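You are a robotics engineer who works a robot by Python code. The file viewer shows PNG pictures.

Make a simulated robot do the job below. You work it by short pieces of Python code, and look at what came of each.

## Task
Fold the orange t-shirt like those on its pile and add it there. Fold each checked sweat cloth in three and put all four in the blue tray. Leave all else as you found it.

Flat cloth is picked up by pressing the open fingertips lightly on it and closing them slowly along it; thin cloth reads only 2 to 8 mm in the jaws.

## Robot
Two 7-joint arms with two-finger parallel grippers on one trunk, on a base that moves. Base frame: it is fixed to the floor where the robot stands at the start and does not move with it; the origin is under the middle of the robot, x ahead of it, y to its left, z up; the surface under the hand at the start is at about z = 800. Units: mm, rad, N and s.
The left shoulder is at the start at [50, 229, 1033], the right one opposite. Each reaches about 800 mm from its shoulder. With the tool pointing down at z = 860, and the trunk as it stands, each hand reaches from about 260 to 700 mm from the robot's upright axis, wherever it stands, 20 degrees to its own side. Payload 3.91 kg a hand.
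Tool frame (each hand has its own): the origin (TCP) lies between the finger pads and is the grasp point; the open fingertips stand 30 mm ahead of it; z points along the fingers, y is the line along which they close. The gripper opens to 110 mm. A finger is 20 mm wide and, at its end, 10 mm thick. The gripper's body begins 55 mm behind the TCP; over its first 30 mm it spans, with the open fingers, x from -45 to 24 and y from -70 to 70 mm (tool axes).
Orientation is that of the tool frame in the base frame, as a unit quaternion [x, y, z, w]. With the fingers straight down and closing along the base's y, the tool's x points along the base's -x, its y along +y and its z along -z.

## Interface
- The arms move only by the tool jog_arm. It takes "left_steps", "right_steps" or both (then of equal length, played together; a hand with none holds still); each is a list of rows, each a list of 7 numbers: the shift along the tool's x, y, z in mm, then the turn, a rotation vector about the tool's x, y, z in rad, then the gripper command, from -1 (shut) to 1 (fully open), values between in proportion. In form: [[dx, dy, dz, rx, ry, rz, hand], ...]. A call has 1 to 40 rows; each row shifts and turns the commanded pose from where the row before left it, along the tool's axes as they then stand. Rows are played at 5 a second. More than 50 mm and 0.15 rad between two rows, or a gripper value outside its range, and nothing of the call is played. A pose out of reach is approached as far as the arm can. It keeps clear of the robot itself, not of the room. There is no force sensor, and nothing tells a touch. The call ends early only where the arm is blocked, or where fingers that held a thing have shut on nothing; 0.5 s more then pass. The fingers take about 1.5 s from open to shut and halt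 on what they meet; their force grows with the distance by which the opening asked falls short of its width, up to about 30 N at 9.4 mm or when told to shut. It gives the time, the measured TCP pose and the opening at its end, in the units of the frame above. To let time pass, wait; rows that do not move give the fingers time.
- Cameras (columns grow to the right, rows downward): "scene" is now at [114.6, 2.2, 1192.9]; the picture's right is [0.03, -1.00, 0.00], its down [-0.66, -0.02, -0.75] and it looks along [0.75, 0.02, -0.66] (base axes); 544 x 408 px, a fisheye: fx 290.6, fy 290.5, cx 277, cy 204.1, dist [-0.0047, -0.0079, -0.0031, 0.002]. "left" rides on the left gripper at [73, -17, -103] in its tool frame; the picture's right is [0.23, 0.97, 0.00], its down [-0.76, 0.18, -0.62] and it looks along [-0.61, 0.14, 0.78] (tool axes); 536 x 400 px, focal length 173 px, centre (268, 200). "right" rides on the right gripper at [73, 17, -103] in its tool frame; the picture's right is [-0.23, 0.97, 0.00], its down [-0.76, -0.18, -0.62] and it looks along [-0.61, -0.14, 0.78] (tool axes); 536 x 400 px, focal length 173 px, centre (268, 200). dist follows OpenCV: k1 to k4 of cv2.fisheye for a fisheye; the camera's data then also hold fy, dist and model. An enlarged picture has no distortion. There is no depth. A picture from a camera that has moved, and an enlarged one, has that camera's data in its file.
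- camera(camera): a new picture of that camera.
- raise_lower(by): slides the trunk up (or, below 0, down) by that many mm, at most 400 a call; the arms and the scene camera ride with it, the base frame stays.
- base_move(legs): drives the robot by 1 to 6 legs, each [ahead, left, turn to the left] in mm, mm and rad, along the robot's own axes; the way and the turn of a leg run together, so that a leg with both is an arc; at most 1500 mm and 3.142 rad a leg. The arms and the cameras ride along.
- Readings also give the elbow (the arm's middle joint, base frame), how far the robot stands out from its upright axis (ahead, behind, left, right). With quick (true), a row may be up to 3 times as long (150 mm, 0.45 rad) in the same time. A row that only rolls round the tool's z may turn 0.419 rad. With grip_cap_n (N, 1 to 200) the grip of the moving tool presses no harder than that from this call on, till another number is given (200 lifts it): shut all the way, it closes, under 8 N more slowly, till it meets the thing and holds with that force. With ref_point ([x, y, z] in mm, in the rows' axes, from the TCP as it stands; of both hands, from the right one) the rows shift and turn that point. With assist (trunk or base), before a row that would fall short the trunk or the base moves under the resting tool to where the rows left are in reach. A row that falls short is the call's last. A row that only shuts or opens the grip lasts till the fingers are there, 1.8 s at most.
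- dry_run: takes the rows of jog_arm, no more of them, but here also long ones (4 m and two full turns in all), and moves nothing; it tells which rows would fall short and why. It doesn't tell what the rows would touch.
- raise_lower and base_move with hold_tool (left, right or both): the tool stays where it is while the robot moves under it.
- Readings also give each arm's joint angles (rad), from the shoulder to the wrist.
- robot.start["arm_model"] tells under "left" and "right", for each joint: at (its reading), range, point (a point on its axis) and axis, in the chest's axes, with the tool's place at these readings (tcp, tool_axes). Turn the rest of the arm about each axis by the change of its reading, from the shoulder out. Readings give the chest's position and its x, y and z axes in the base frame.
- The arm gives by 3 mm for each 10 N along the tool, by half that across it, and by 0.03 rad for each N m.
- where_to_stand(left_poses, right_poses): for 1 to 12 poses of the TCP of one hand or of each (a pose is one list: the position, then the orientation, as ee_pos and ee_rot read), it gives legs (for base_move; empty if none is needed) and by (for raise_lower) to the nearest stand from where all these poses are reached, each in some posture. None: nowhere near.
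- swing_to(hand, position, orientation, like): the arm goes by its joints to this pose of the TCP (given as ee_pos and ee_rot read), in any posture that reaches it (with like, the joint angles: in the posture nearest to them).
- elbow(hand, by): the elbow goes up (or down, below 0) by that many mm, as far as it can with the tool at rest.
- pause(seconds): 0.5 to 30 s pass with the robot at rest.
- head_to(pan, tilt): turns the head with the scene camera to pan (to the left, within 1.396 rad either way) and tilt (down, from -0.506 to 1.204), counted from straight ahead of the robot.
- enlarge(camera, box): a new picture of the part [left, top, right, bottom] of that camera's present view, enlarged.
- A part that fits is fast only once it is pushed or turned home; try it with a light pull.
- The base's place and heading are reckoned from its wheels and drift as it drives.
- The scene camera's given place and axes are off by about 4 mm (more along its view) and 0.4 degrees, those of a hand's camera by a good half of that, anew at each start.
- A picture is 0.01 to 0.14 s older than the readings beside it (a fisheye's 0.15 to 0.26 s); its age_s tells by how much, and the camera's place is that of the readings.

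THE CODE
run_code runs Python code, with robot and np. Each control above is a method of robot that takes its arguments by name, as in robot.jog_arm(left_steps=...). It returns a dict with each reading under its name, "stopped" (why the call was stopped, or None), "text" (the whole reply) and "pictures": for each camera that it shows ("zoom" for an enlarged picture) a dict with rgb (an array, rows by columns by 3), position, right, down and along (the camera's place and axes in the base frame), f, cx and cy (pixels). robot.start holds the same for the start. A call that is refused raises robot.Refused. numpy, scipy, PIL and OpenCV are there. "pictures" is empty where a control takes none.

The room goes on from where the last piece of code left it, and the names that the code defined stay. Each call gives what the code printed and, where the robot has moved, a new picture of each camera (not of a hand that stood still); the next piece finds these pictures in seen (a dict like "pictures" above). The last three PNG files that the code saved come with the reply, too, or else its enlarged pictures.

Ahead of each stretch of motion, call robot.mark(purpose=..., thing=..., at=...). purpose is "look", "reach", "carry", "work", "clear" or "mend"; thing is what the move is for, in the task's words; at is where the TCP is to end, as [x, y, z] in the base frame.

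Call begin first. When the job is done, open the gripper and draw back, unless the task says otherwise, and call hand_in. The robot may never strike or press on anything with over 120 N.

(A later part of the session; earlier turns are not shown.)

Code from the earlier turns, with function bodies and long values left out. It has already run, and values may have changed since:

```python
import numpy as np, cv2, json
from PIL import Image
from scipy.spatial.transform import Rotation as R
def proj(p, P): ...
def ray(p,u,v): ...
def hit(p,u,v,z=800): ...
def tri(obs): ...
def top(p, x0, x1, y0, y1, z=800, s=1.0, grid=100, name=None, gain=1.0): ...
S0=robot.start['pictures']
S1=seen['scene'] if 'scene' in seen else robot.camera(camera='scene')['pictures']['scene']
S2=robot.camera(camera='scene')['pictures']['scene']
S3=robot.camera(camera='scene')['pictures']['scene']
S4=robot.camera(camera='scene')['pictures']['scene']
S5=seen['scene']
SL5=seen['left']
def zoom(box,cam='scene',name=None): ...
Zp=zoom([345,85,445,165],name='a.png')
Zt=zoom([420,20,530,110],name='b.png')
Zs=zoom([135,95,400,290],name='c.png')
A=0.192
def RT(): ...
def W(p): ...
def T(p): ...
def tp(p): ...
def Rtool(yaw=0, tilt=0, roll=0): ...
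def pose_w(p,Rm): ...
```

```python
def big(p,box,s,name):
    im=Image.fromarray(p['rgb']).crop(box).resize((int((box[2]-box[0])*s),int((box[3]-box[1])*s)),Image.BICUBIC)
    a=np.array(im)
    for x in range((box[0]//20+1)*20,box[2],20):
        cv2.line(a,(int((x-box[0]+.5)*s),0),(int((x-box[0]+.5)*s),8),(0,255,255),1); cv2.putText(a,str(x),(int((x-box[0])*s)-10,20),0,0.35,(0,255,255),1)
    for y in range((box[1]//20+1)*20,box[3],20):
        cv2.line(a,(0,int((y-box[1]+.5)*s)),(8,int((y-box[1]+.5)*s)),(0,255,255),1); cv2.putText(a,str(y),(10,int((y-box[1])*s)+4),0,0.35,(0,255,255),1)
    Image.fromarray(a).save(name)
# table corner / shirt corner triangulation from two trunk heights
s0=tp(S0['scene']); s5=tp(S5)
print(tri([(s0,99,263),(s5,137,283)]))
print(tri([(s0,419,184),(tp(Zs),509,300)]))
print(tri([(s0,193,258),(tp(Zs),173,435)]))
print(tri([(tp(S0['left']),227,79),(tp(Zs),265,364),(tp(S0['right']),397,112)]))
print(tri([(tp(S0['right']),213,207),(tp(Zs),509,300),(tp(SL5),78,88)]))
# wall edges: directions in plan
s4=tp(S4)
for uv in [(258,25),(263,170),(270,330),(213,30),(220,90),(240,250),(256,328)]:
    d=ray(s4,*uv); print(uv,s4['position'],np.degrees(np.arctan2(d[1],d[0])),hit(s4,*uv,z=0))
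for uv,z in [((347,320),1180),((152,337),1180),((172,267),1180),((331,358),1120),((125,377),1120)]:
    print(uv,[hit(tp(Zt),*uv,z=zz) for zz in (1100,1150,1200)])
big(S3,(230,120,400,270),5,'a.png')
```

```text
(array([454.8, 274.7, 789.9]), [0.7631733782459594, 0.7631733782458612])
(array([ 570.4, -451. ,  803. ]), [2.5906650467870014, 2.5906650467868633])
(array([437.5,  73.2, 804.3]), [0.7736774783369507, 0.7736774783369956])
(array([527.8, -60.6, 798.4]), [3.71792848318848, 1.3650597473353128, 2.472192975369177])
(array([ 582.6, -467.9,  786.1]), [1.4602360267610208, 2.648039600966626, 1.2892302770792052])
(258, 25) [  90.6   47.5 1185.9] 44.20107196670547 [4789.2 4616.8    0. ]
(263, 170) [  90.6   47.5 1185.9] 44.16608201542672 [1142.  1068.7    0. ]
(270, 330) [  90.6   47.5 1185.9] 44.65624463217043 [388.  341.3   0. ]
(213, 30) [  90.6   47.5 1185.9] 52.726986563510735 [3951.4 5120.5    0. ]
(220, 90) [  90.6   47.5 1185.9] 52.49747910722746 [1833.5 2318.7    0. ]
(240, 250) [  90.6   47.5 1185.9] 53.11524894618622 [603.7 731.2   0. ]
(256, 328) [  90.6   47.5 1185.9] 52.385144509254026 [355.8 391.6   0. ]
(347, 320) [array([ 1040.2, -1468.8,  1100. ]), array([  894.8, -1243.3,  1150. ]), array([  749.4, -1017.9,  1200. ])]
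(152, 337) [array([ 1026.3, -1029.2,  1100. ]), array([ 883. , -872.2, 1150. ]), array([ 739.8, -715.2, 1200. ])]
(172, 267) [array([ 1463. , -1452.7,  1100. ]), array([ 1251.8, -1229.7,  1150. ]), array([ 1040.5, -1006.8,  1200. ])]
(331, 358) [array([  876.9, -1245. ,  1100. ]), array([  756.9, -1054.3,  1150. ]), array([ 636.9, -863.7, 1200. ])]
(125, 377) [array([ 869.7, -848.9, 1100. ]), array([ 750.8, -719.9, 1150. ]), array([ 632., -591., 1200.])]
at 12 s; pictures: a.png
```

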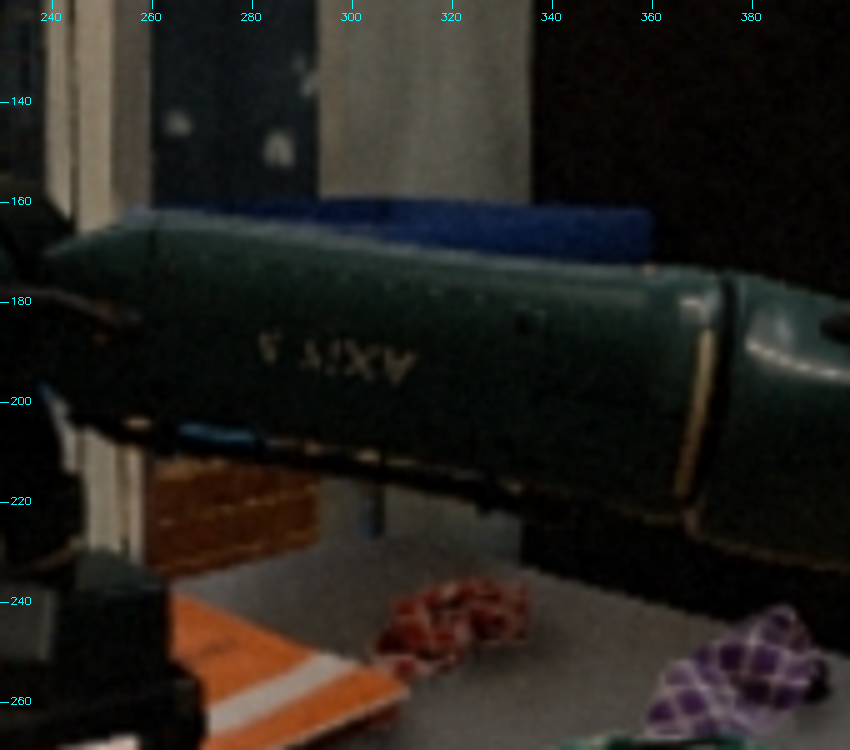

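```python
s3=tp(S3); zt=tp(Zt)
X,e=tri([(s3,360,161.5),(zt,347,320)]); print('rim front right',X,e)
for uv in [(152,337),(172,267)]: print(hit(zt,*uv,z=X[2]))
for zz in [X[2]-50,X[2]-60]:
  print([hit(zt,*uv,z=zz) for uv in [(331,358),(125,377),(322,354),(137,371),(163,293)]])

# ---------- motion helpers (table axes) ----------
from scipy.spatial.transform import Slerp
ST={}
def upd(r):
    ST['r']=r
    return r
def meas(h,r=None):
    r=r or ST['r']
    return T(r[h+'_ee_pos']), RT().T@R.from_quat(r[h+'_ee_rot']).as_matrix()
CMD={}
def sync(hs=('left','right')):
    for h in hs:
        p,Rm=meas(h); g=CMD[h][2] if h in CMD else 110.
        CMD[h]=(p,Rm,g)
def g2c(w): return float(np.clip(w/55.-1,-1,1))
def rows_from(h,path):
    p,Rm,g=CMD[h]; rows=[]
    for (p2,R2,g2) in path:
        d=Rm.T@(np.asarray(p2,float)-p); rv=R.from_matrix(Rm.T@R2).as_rotvec()
        rows.append([float(x) for x in d]+[float(x) for x in rv]+[g2c(g2)])
        p,Rm=np.asarray(p2,float),R2
    return rows
def status(r=None):
    r=r or ST['r']
    b=r['robot x, y, heading']
    print('t',r['clock'],'stopped',r['stopped'],'base',T([b[0],b[1],0])[:2],'hd %.3f'%(b[2]-A),'chest z',r['chest position'][2])
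    for h in ('left','right'):
        p,Rm=meas(h,r)
        e=(p-CMD[h][0]) if h in CMD else 0
        ea=np.degrees(np.linalg.norm(R.from_matrix(CMD[h][1].T@Rm).as_rotvec())) if h in CMD else 0
        print(' ',h,p,'err',e,'%.1fdeg'%ea,'w',r[h+'_width'],'elbow',T(r[h+'_elbow']),'q',[round(float(x),2) for x in r[h+'_joint angles']])
def play(L=None,Rr=None,dry=False,quiet=False,**kw):
    n=max(len(L or []),len(Rr or []))
    if L and Rr:
        L=L+[L[-1]]*(n-len(L)); Rr=Rr+[Rr[-1]]*(n-len(Rr))
    if dry:
        a={}
        if L: a['left_steps']=rows_from('left',L)[:40]
        if Rr: a['right_steps']=rows_from('right',Rr)[:40]
        r=robot.dry_run(**a); print(r['text']); return r
    for i in range(0,n,40):
        a={}
        if L: a['left_steps']=rows_from('left',L[i:i+40])
        if Rr: a['right_steps']=rows_from('right',Rr[i:i+40])
        r=upd(robot.jog_arm(**a,**kw))
        if L: e=L[i:i+40][-1]; CMD['left']=(np.array(e[0],float),e[1],e[2])
        if Rr: e=Rr[i:i+40][-1]; CMD['right']=(np.array(e[0],float),e[1],e[2])
        if r['stopped']:
            print('STOPPED',r['stopped']); status(); raise RuntimeError('stopped')
    if not quiet: status()
    return r
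from scipy.interpolate import PchipInterpolator
def ease(n):
    t=np.arange(1,n+1)/n
    if n<4: return t
    return 0.5*t+0.5*(t*t*(3-2*t))
def curve(start,wps):
    # smooth curve through waypoints; returns function of s in [0,1], and its cost length
    K=[start]+list(wps)
    P=np.array([k[0] for k in K],float); Rs=R.from_matrix(np.array([k[1] for k in K])); G=np.array([k[2] for k in K],float)
    dl=np.linalg.norm(np.diff(P,axis=0),axis=1); da=np.array([(Rs[i].inv()*Rs[i+1]).magnitude() for i in range(len(K)-1)])
    return P,Rs,G,np.maximum(np.maximum(dl,da*300),1e-3)
def paths(Lw=None,Rw=None,step=35,n=None,start=None):
    C={}
    for h,w in (('left',Lw),('right',Rw)):
        if w: C[h]=curve((start or CMD)[h],w)
    same=len(C)==2 and len(C['left'][3])==len(C['right'][3])
    if same: c=np.maximum(C['left'][3],C['right'][3]); cs={h:c for h in C}
    else: cs={h:C[h][3] for h in C}
    tot=max(c.sum() for c in cs.values())
    N=n or max(1,int(np.ceil(tot/step)))
    while True:
        out={}; ok=True
        for h,(P,Rs,G,_) in C.items():
            s=np.r_[0,np.cumsum(cs[h])]; s/=s[-1]; t=np.clip(ease(N),0,1)
            pp=PchipInterpolator(s,P)(t) if len(s)>2 else P[0]+np.outer(t,P[1]-P[0])
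            rr=Slerp(s,Rs)(t); gg=np.interp(t,s,G)
            out[h]=[(pp[i],rr[i].as_matrix(),gg[i]) for i in range(N)]
            d=np.linalg.norm(np.diff(np.vstack([P[0],pp]),axis=0),axis=1).max()
            allr=R.concatenate([Rs[0],rr]); a=(allr[:-1].inv()*allr[1:]).magnitude().max()
            if d>49.5 or a>0.148: ok=False
        if ok: break
        N+=1
    return out.get('left'),out.get('right')
def go(Lw=None,Rw=None,step=35,n=None,**kw):
    L,Rr=paths(Lw,Rw,step,n); return play(L,Rr,**kw)
def mark(purpose,thing,at): robot.mark(purpose=purpose,thing=thing,at=[float(x) for x in W(at)])
def base_to(u,v,hd=0,**kw):
    b=ST['r']['robot x, y, heading']; tgt=W([u,v,0])[:2]; d=tgt-np.array(b[:2]); th=b[2]
    dth=A+np.radians(hd)-th
    loc=np.array([[np.cos(th),np.sin(th)],[-np.sin(th),np.cos(th)]])@d
    return loc,dth
upd(robot.camera(camera='scene')) if False else None
print(robot.camera(camera='scene').keys())
```

```text
rim front right [  816.2 -1123.5  1176.9] [1.1077080512123707, 1.1077080512124042]
[ 806.  -787.7 1176.9]
[ 1138.1 -1109.8  1176.9]
[array([  812.3, -1142.4,  1126.9]), array([ 805.8, -779.5, 1126.9]), array([  829.4, -1145.2,  1126.9]), array([ 822.6, -813. , 1126.9]), array([ 1172.5, -1157.7,  1126.9])]
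[array([  836.3, -1180.6,  1116.9]), array([ 829.5, -805.3, 1116.9]), array([  854. , -1183.4,  1116.9]), array([ 847. , -839.9, 1116.9]), array([ 1208.8, -1196.3,  1116.9])]
dict_keys(['stopped', 'text', 'taken', 'pictures'])
at 12 s; pictures: none, as the robot has not moved
```

```python
print('side table legs',hit(tp(S2),425,400,0),hit(tp(S2),370,274,0),'cabinet',hit(tp(S1),330,275,0),'table leg',hit(tp(S1),306,281,0))
ST['r']=r0=robot.head_to(pan=0,tilt=0.85)
def drive(u,v,hd=0,**kw):
    loc,dth=base_to(u,v,hd)
    # a leg with a turn is an arc: undo the chord's rotation
    if abs(dth)>1e-3:
        c=np.array([[np.sin(dth),-(1-np.cos(dth))],[1-np.cos(dth),np.sin(dth)]])/dth
        loc=np.linalg.solve(c,loc)
    r=upd(robot.base_move(legs=[[float(loc[0]),float(loc[1]),float(dth)]],**kw)); sync(); status(); return r
def trunk(by,**kw):
    r=upd(robot.raise_lower(by=float(by),**kw)); sync(); status(); return r
mark('reach','orange t-shirt',[470,60,830])
drive(40,-250,0)
trunk(-110)
```

```text
side table legs [-681.1 -731.6    0. ] [ -699.7 -1882.2     0. ] cabinet [  401.3 -1257.      0. ] table leg [  503.8 -1146.9     0. ]
t 15.7 stopped None base [  41.4 -249.6] hd 0.004 chest z 1272.1
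  left [ 623.3 -150.2 1177.4] err [0. 0. 0.] 0.0deg w 110.0 elbow [ 394.6   38.4 1314. ] q [1.7, 0.25, -1.47, 1.01, -1.54, 1.75, -2.37]
  right [ 535.4 -418.8 1252.1] err [0. 0. 0.] 0.0deg w 110.0 elbow [ 332.  -635.  1397.1] q [2.07, 0.59, -1.77, 1.48, -1.17, 1.7, -2.27]
t 17.6 stopped None base [  41.5 -249.7] hd 0.004 chest z 1162.9
  left [ 623.2 -150.4 1068.7] err [0. 0. 0.] 0.0deg w 110.0 elbow [ 394.7   38.3 1204.1] q [1.7, 0.26, -1.47, 1.01, -1.54, 1.75, -2.37]
  right [ 534.9 -418.2 1142.8] err [0. 0. 0.] 0.0deg w 110.0 elbow [ 332.9 -635.1 1288. ] q [2.07, 0.59, -1.77, 1.48, -1.17, 1.7, -2.27]
at 18 s; pictures: scene, right, left
```

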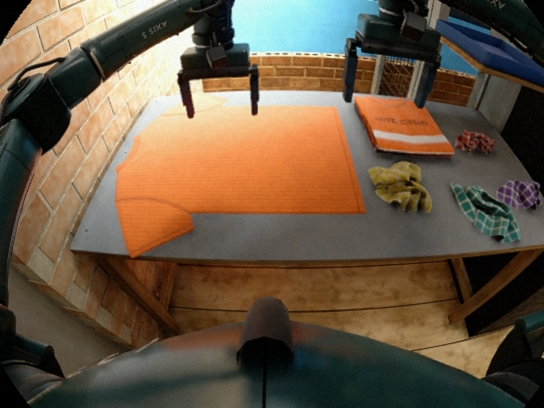

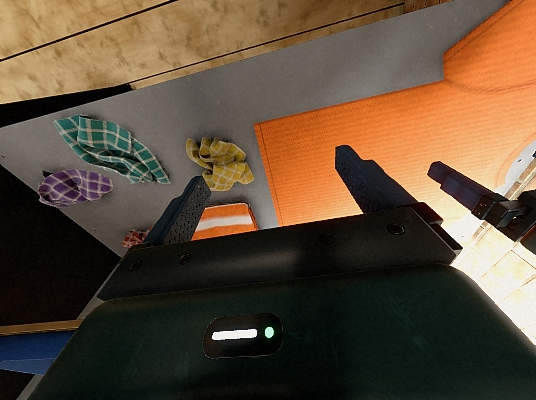

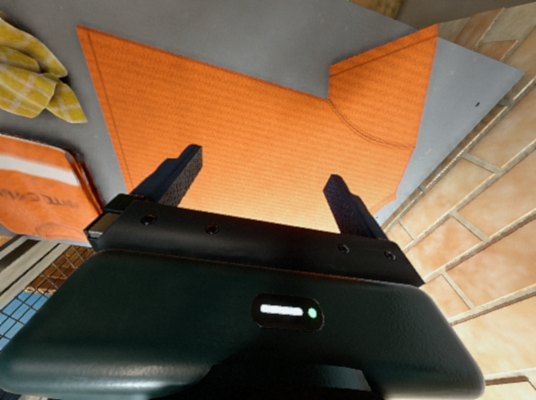

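```python
S6=tp(seen['scene'])
z=tp(zoom([100,85,380,270]))
top(z,400,1280,-520,340,s=1.1,name='a.png')
z2=tp(zoom([350,85,465,170],name='b.png'))
top(tp(seen['right']),400,900,-1200,-400,s=1.3,name='c.png')
```

```text
at 18 s; pictures: a.png, b.png, c.png
```

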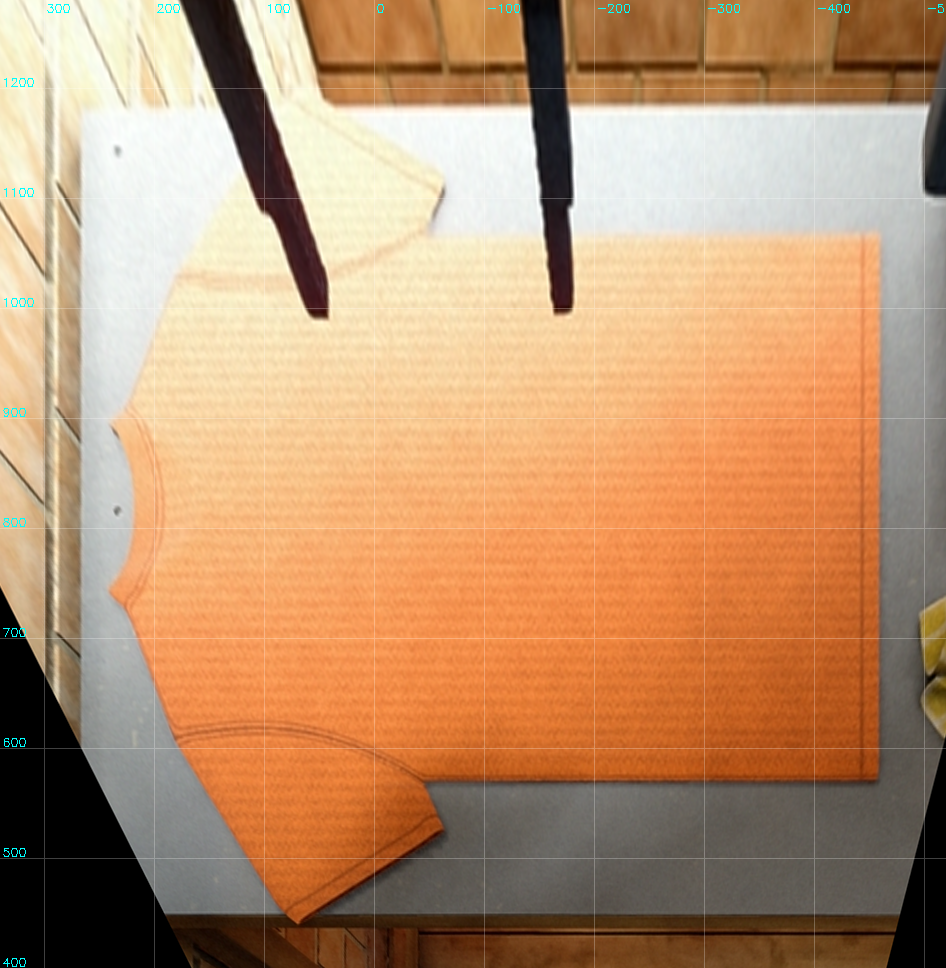

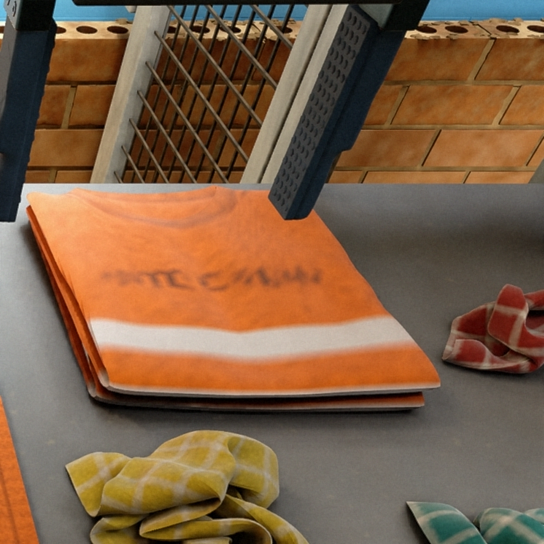

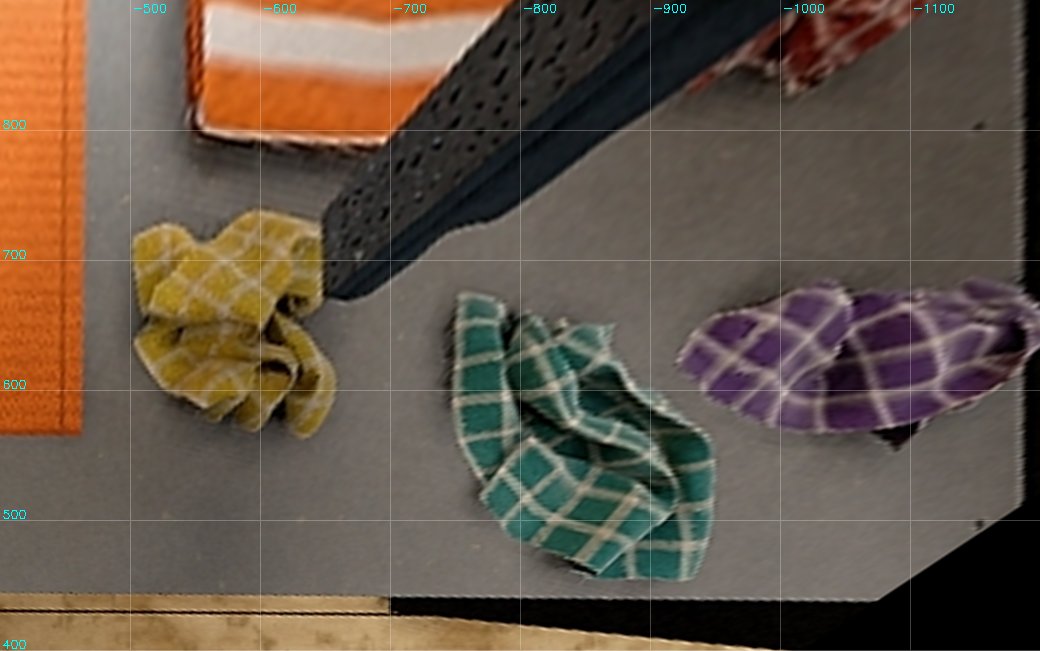

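```python
D0=Rtool()
mark('reach','orange t-shirt',[472,54,828])
go([([475,50,900],D0,50),([473,54,845],D0,46)],[([583,-426,900],D0,50),([583,-427,845],D0,46)],step=40)
z=tp(zoom([100,150,400,300]))
top(z,400,750,-520,200,s=1.4,name='a.png',grid=50)
```

```text
t 20.1 stopped None base [  41.5 -249.7] hd 0.004 chest z 1161.3
  left [473.   53.7 843.4] err [ 0.  -0.3 -1.6] 0.3deg w 46.0 elbow [ 251.7  241.2 1113.9] q [1.29, 1.07, -1.63, 1.81, -1.78, 1.31, -2.37]
  right [ 583.5 -427.5  843.8] err [ 0.5 -0.5 -1.2] 0.2deg w 47.2 elbow [ 375.1 -610.9 1148.9] q [1.55, 0.5, -1.97, 1.31, -1.47, 1.18, -2.35]
at 20 s; pictures: scene, right, left, a.png
```

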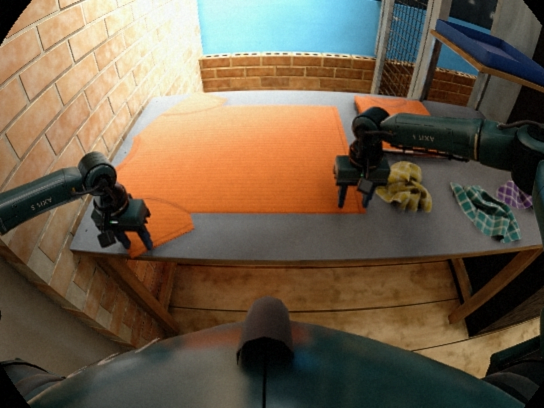

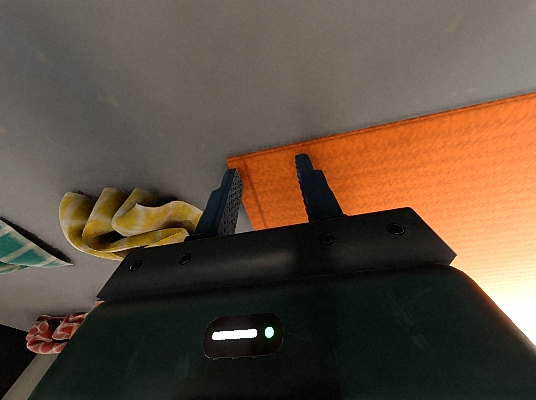

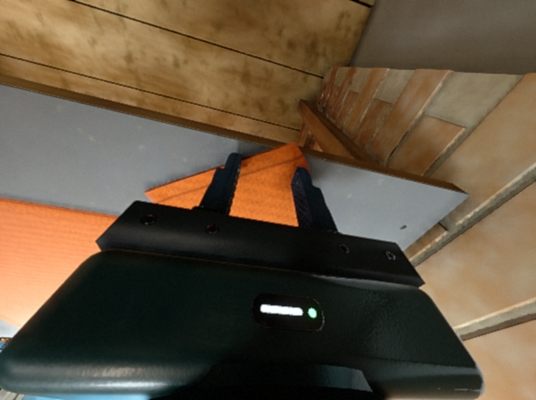

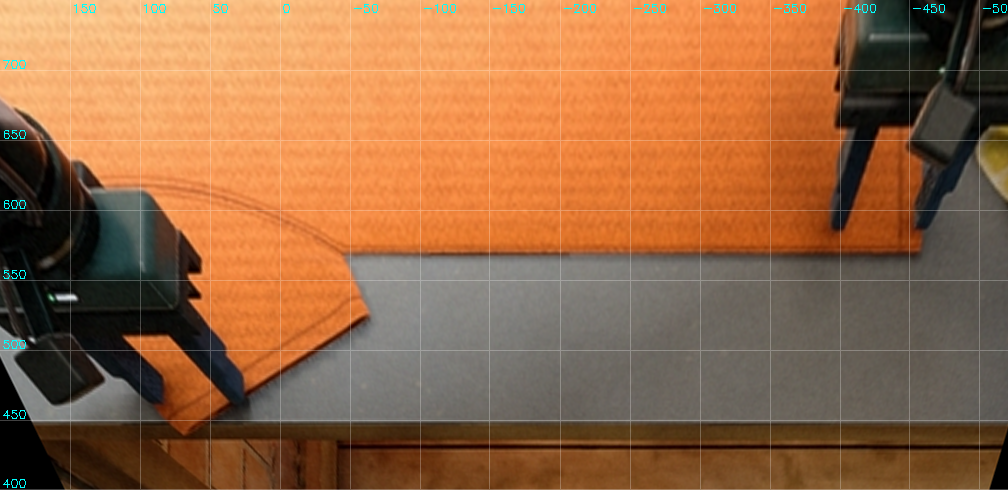

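```python
def handtop(h,p=None,rad=90,s=3.,z=802,name=None,c=None,w=None):
    p=tp(p or robot.camera(camera=h)['pictures'][h]); P,Rm=meas(h); tip=P+30*Rm[:,2] if c is None else np.array(c,float)
    x1,y1=tip[0]+rad,tip[1]+rad
    im=top(p,tip[0]-rad,x1,tip[1]-rad,y1,z=z,s=s,grid=20)
    w=w or ST['r'][h+'_width']
    for sg in (-1,1):
        q=[tip+Rm[:,0]*a+Rm[:,1]*sg*(w/2+b) for a,b in ((-10,0),(10,0),(10,10),(-10,10))]
        cv2.polylines(im,[np.array([[(y1-k[1])*s,(x1-k[0])*s] for k in q],np.int32)],True,(0,255,0),1)
    if name: Image.fromarray(im).save(name)
    return im
Image.fromarray(np.hstack([handtop('left')[:540,:540],handtop('right')[:540,:540]])).save('a.png')
go([([480,54,833],D0,46)],[([583,-423,833],D0,46)],n=2)
go([([480,54,829],D0,46)],[([583,-423,829],D0,46)],n=1)
```

```text
t 21.3 stopped None base [  41.5 -249.7] hd 0.004 chest z 1161.3
  left [480.4  54.1 833.4] err [0.4 0.1 0.4] 0.3deg w 46.0 elbow [ 258.1  237.1 1110. ] q [1.28, 1.04, -1.63, 1.77, -1.79, 1.29, -2.38]
  right [ 583.  -423.5  832.5] err [-0.  -0.5 -0.5] 0.2deg w 43.4 elbow [ 377.1 -606.1 1142. ] q [1.53, 0.48, -1.98, 1.29, -1.48, 1.16, -2.34]
t 22.1 stopped None base [  41.5 -249.7] hd 0.004 chest z 1161.3
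  left [480.7  54.1 833.1] err [0.7 0.1 4.1] 0.3deg w 46.0 elbow [ 258.9  235.7 1109. ] q [1.27, 1.04, -1.63, 1.76, -1.78, 1.29, -2.39]
  right [ 582.6 -423.6  831.8] err [-0.4 -0.6  2.8] 0.1deg w 46.2 elbow [ 377.5 -606.2 1141. ] q [1.53, 0.48, -1.98, 1.29, -1.49, 1.15, -2.34]
at 22 s; pictures: scene, right, left, a.png
```

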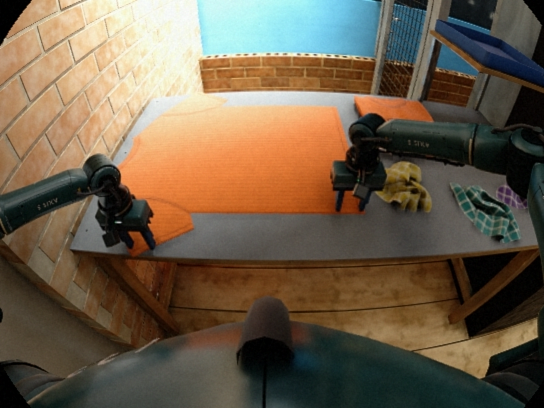

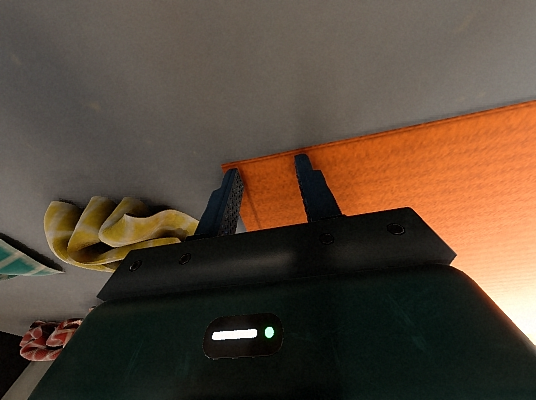

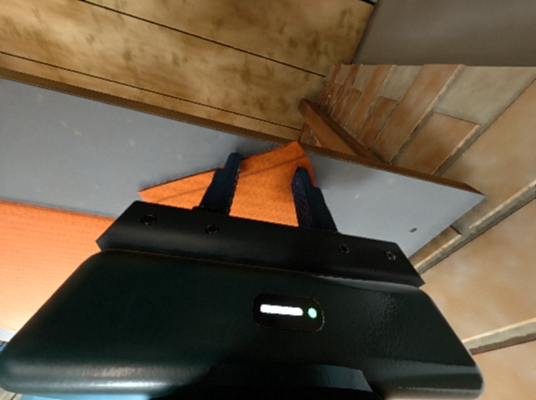

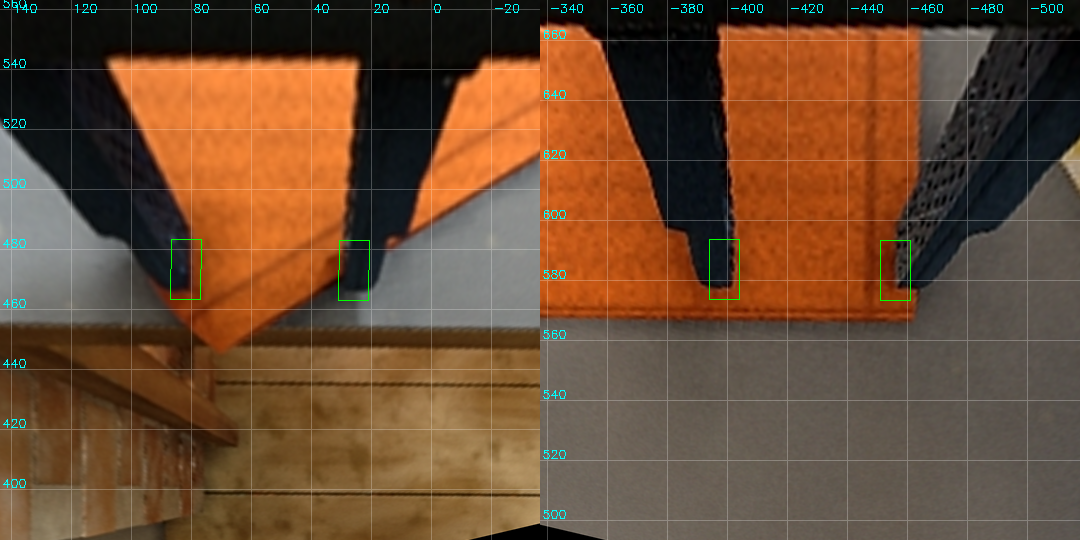

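```python
def close_rows(h,n=8,dz=0,to=0,hold=2):
    p,Rm,g=CMD[h]
    return [(p+np.array([0,0,dz*min(1,(i+1)/2)]),Rm,g+(to-g)*(i+1)/n) for i in range(n)]+[(p+np.array([0,0,dz]),Rm,to)]*hold
play(close_rows('left',dz=1.5),close_rows('right',dz=0.5))
mark('work','orange t-shirt',[300,54,860])
go([([478,54,850],D0,0)],[([581,-423,850],D0,0)],n=3)
a=zoom([190,110,350,230],'left'); b=zoom([190,110,350,230],'right')
Image.fromarray(np.hstack([a['rgb'],b['rgb']])).save('a.png')
```

```text
t 30.5 stopped None base [  41.5 -249.7] hd 0.004 chest z 1161.2
  left [481.4  53.7 833.1] err [ 1.4 -0.3  2.6] 0.5deg w 4.2 elbow [ 257.8  236.1 1108.8] q [1.27, 1.04, -1.63, 1.76, -1.78, 1.29, -2.39]
  right [ 584.1 -423.   831.7] err [ 1.1 -0.   2.2] 0.1deg w 7.0 elbow [ 377.6 -605.2 1141.1] q [1.53, 0.48, -1.97, 1.28, -1.49, 1.15, -2.34]
t 31.6 stopped None base [  41.5 -249.7] hd 0.004 chest z 1161.2
  left [478.1  54.1 849. ] err [ 0.1  0.1 -1. ] 0.2deg w 3.9 elbow [ 253.4  239.9 1114.8] q [1.3, 1.06, -1.61, 1.8, -1.77, 1.32, -2.38]
  right [ 581.  -423.4  849. ] err [-0.  -0.4 -1. ] 0.2deg w 3.8 elbow [ 375.3 -611.7 1151. ] q [1.56, 0.51, -1.97, 1.33, -1.48, 1.18, -2.33]
at 32 s; pictures: scene, right, left, a.png
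```

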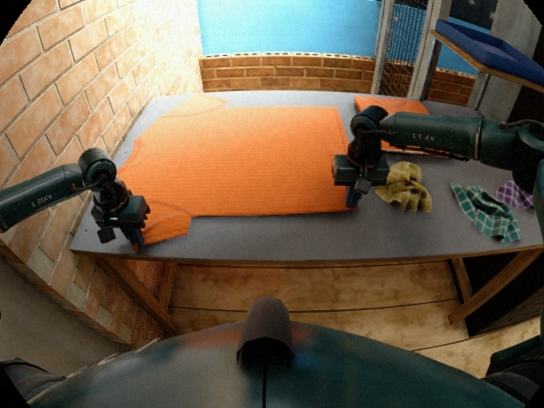

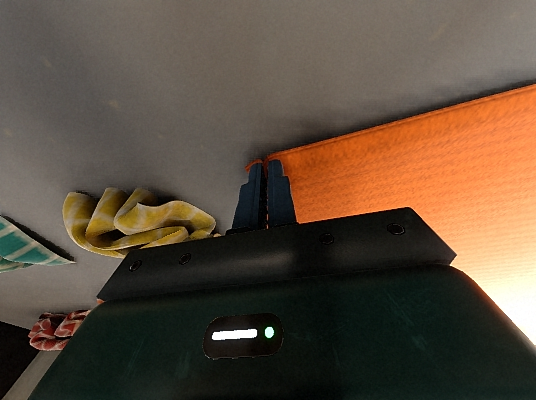

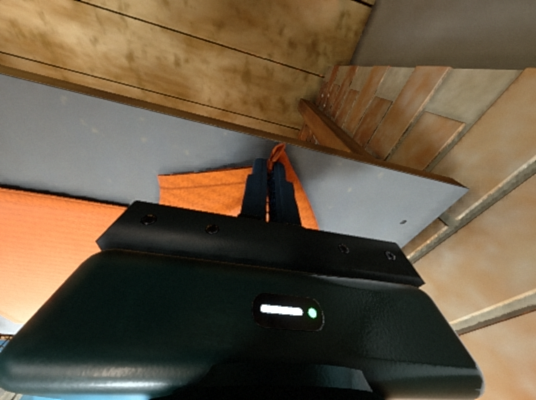

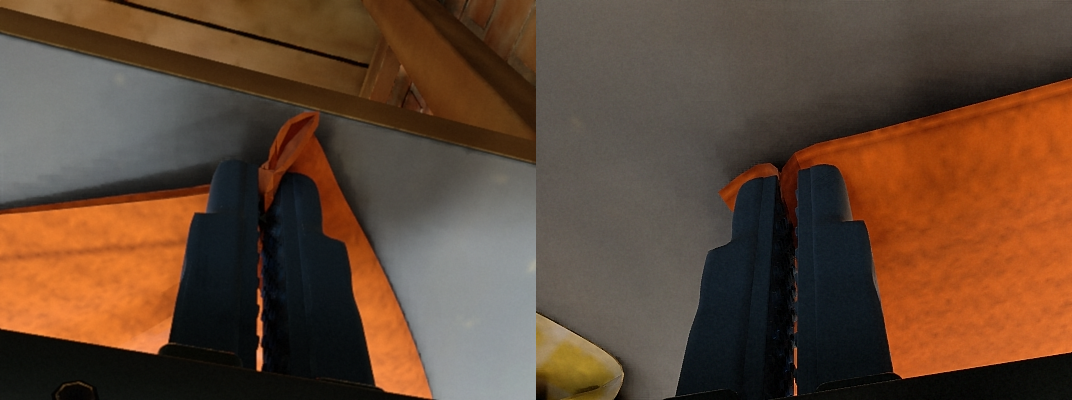

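```python
def look(name='a.png',x0=380,x1=1280,y0=-560,y1=340,s=1.1,z=800,grid=100,gain=1.0):
    p=tp(robot.camera(camera='scene')['pictures']['scene'])
    uv=proj(p,np.array([[x,y,z] for x in (x0,(x0+x1)/2,x1) for y in (y0,(y0+y1)/2,y1)]))
    b=[max(0,uv[:,0].min()-2),max(0,uv[:,1].min()-2),min(544,uv[:,0].max()+2),min(408,uv[:,1].max()+2)]
    zz=tp(zoom(b)); top(zz,x0,x1,y0,y1,z=z,s=s,name=name,grid=grid,gain=gain); return zz
look('b.png')
go([([303,50,856],D0,0)],[([406,-419,856],D0,0)],step=22)
look('a.png',x0=280,x1=1180)
```

```text
t 33.8 stopped None base [  41.5 -249.7] hd 0.004 chest z 1162.1
  left [303.1  49.9 854.8] err [ 0.1 -0.1 -1.2] 0.1deg w 3.9 elbow [ 140.7  284.4 1139. ] q [1.16, 1.46, -1.67, 2.43, -2.0, 1.28, -2.11]
  right [ 406.  -419.8  855.1] err [-0.  -0.8 -0.9] 0.2deg w 3.8 elbow [ 329.9 -682.4 1170.1] q [1.65, 0.77, -2.08, 2.1, -1.76, 1.15, -1.78]
at 34 s; pictures: scene, right, left, b.png, a.png
```

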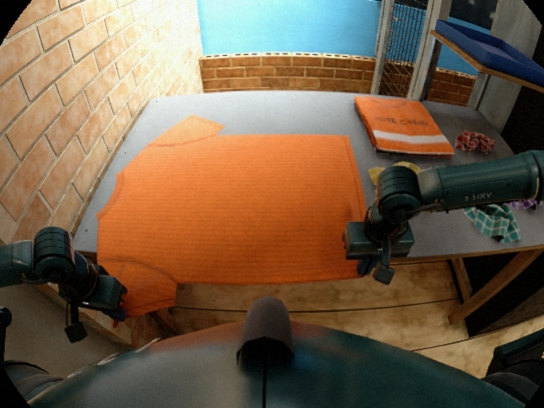

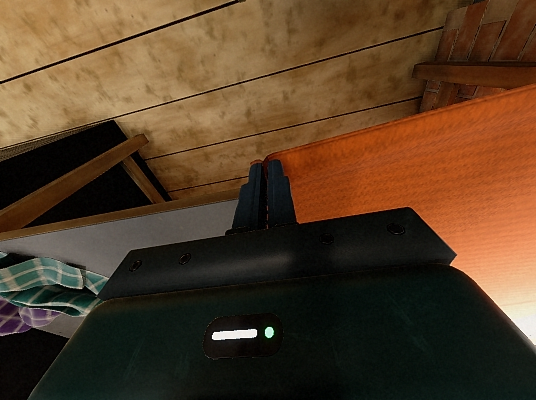

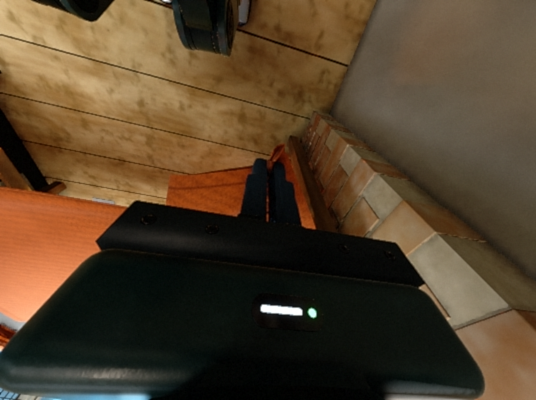

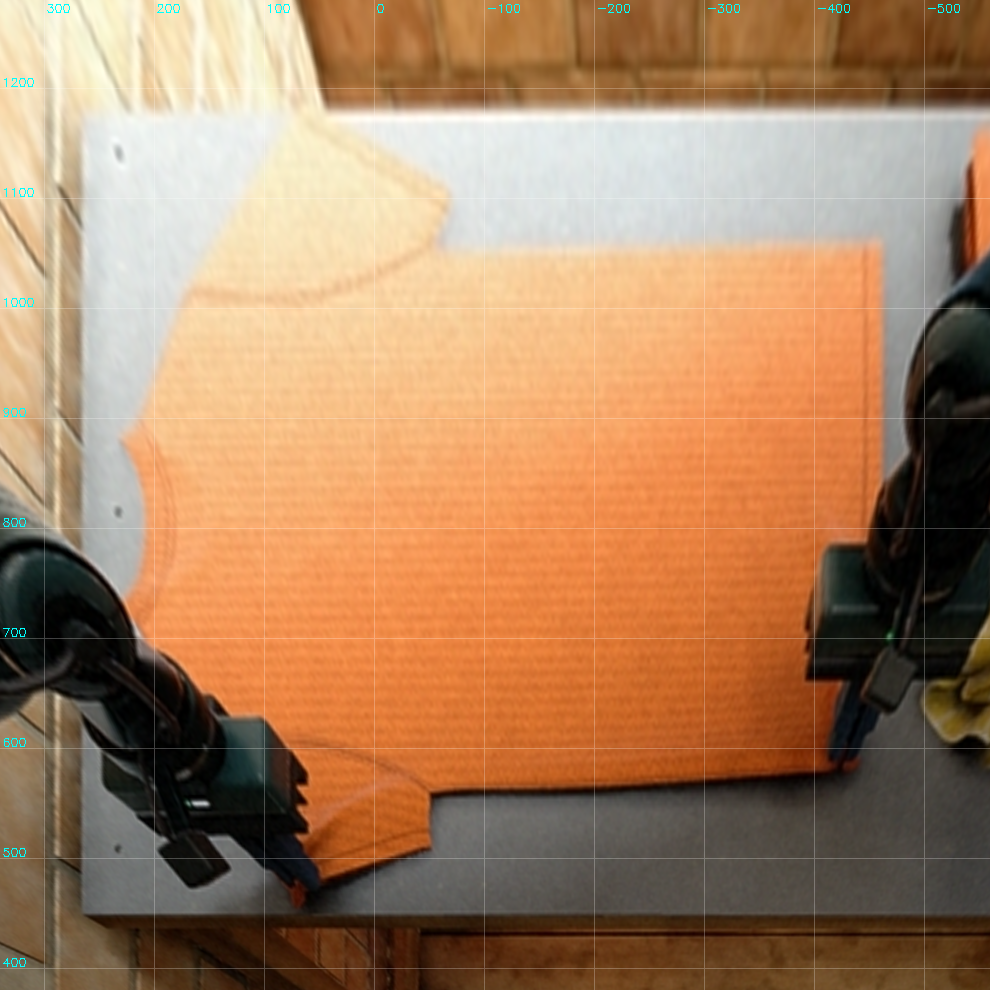

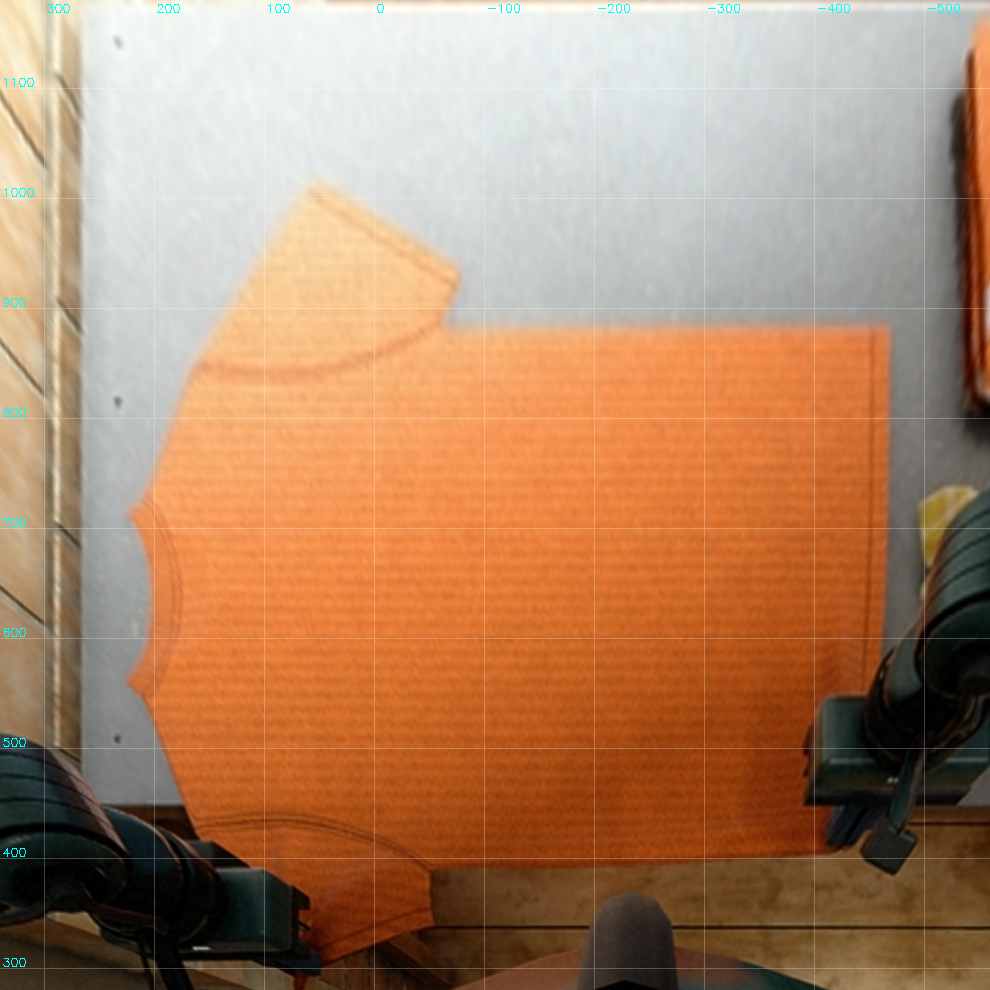

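```python
def tip(p,Rm,g=0): return (np.array(p,float)-30*Rm[:,2],Rm,g)
def arc(uf,r,v,ths,tilts,k=0.88,z0=806,sg=1,zmin=815):
    return [tip([uf-sg*r*np.cos(np.radians(t)),v,max(zmin,z0+k*r*np.sin(np.radians(t)))],Rtool(0,ti)) for t,ti in zip(ths,tilts)]
mark('work','orange t-shirt',[700,50,840])
ths=[30,55,80,100]; ti=[-4,-12,-20,-26]
go(arc(497,192,48,ths,ti),arc(497,94,-418,ths,ti),step=28)
drive(270,-330,0,hold_tool='both')
look('a.png',x0=380,x1=1100)
```

```text
t 36.9 stopped None base [  41.5 -249.7] hd 0.004 chest z 1165.4
  left [543.1  48.2 997.7] err [-0.4  0.2 -1.7] 0.3deg w 3.8 elbow [ 346.4  156.7 1183.9] q [1.66, 0.67, -1.72, 1.12, -1.27, 1.92, -2.68]
  right [ 526.4 -418.4  913.1] err [-0.  -0.4 -1.3] 0.4deg w 3.6 elbow [ 382.1 -596.9 1168.1] q [1.61, 0.45, -1.91, 1.21, -1.13, 1.62, -2.44]
t 42.5 stopped None base [ 275.6 -331.9] hd -0.005 chest z 1162.0
  left [546.   46.3 998. ] err [0. 0. 0.] 0.0deg w 3.8 elbow [ 372.7  203.7 1165.8] q [1.71, 1.48, -1.69, 2.1, -1.28, 1.94, -2.48]
  right [ 528.3 -420.7  913. ] err [0. 0. 0.] 0.0deg w 3.6 elbow [ 597.6 -704.1 1181. ] q [1.67, 0.54, -1.95, 2.13, -1.2, 1.27, -1.7]
at 43 s; pictures: scene, right, left, a.png
```

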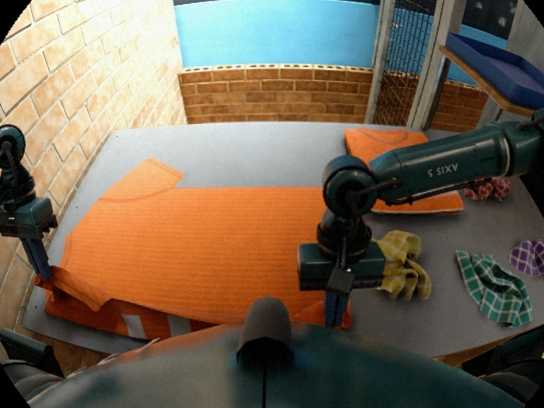

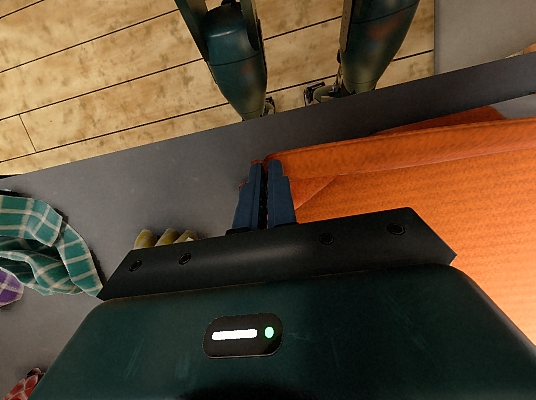

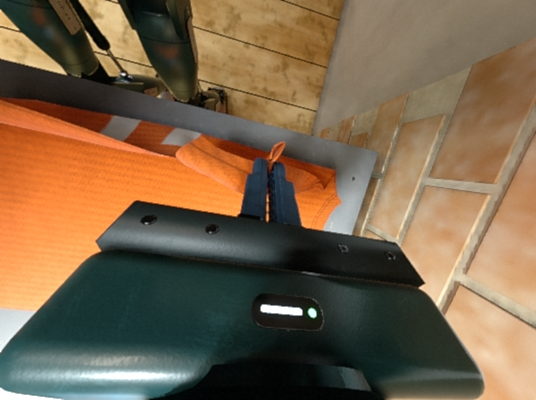

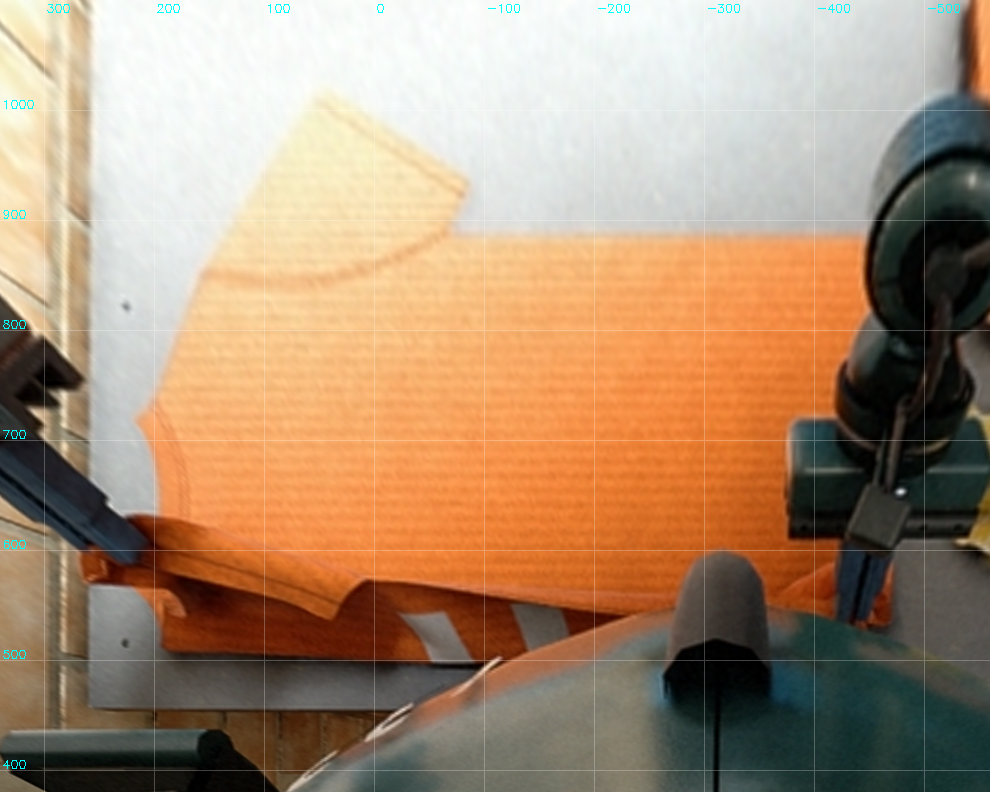

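```python
ths=[125,150,168,180]; ti=[-32,-37,-40,-40]
La=arc(501,191,44,ths,ti,zmin=816); Ra=arc(501,95,-423,ths,ti,zmin=818)
L,Rr=paths(La,Ra,step=25); play(L,Rr,dry=True); play(L,Rr)
look('a.png',x0=380,x1=1100)
```

```text
every row is in reach
t 45.3 stopped None base [ 275.7 -331.9] hd -0.005 chest z 1161.8
  left [711.2  43.7 839.8] err [-0.1 -0.3  0.8] 0.3deg w 3.9 elbow [ 561.4   89.5 1103. ] q [1.35, 0.73, -1.8, 0.96, -1.33, 1.84, -2.92]
  right [ 614.6 -422.8  841.1] err [-0.7  0.2  0.1] 0.2deg w 3.6 elbow [ 612.7 -663.  1118.9] q [1.45, 0.39, -1.97, 1.52, -1.03, 1.46, -2.15]
at 45 s; pictures: scene, right, left, a.png
```

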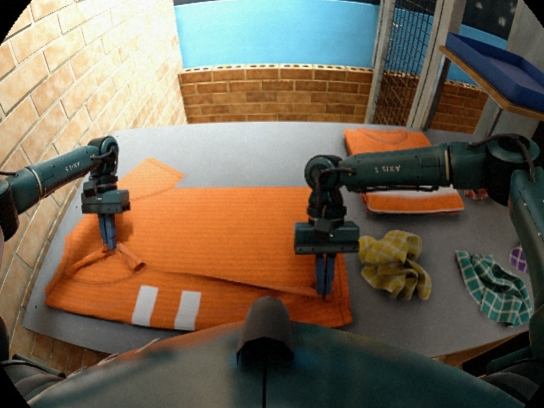

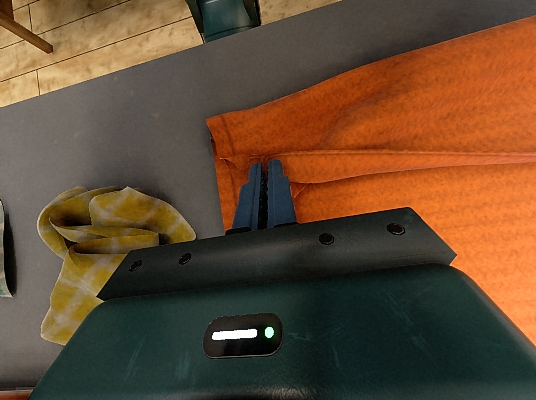

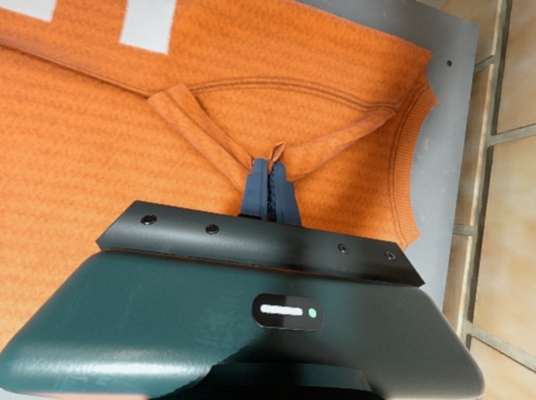

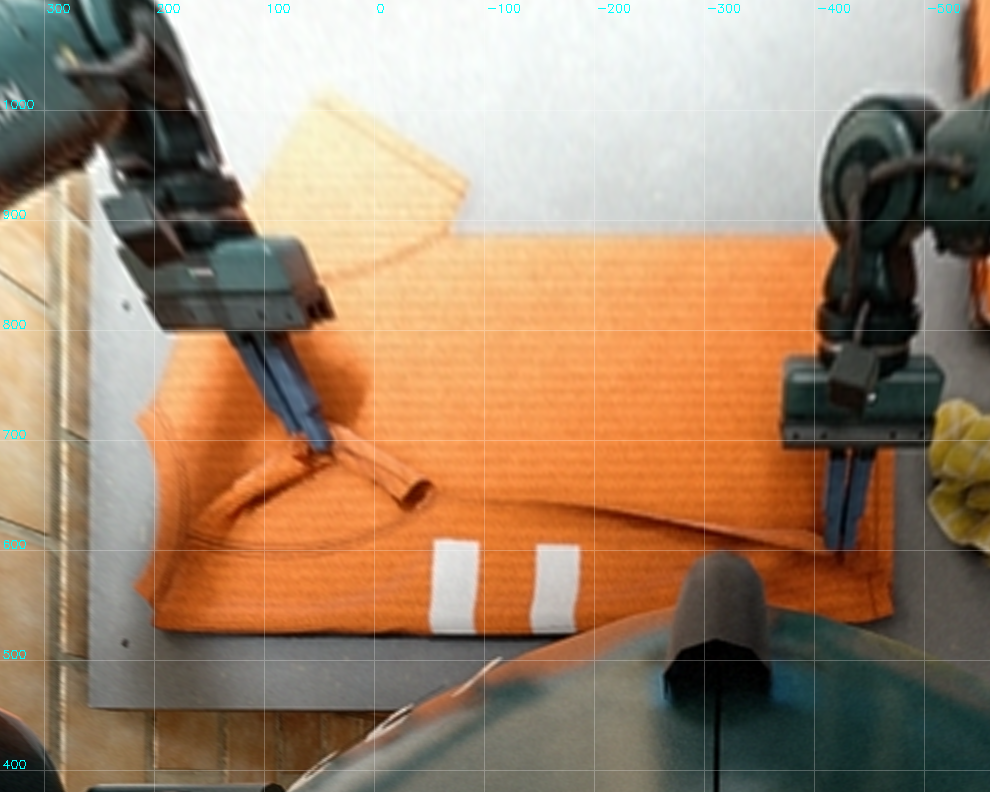

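```python
mark('mend','orange t-shirt',[640,44,900])
La=[tip([640,44,885],Rtool(0,-38)),tip([560,44,955],Rtool(0,-30)),tip([515,44,968],Rtool(0,-26))]
Ra=[tip([570,-423,860],Rtool(0,-40)),tip([530,-423,880],Rtool(0,-38)),tip([500,-423,882],Rtool(0,-35))]
L,Rr=paths(La,Ra,step=28); play(L,Rr,dry=True); play(L,Rr)
look('a.png',x0=380,x1=1100)
```

```text
every row is in reach
t 47.8 stopped None base [ 275.7 -331.9] hd -0.005 chest z 1162.3
  left [528.3  43.3 995.2] err [ 0.1 -0.7  0.2] 0.1deg w 3.9 elbow [ 358.8  205.4 1164. ] q [1.68, 1.53, -1.67, 2.16, -1.28, 1.94, -2.45]
  right [ 517.4 -422.4  906.4] err [ 0.2  0.6 -0.2] 0.3deg w 3.6 elbow [ 598.5 -704.2 1162.8] q [1.6, 0.54, -1.95, 2.06, -1.09, 1.31, -1.78]
at 48 s; pictures: scene, right, left, a.png
```

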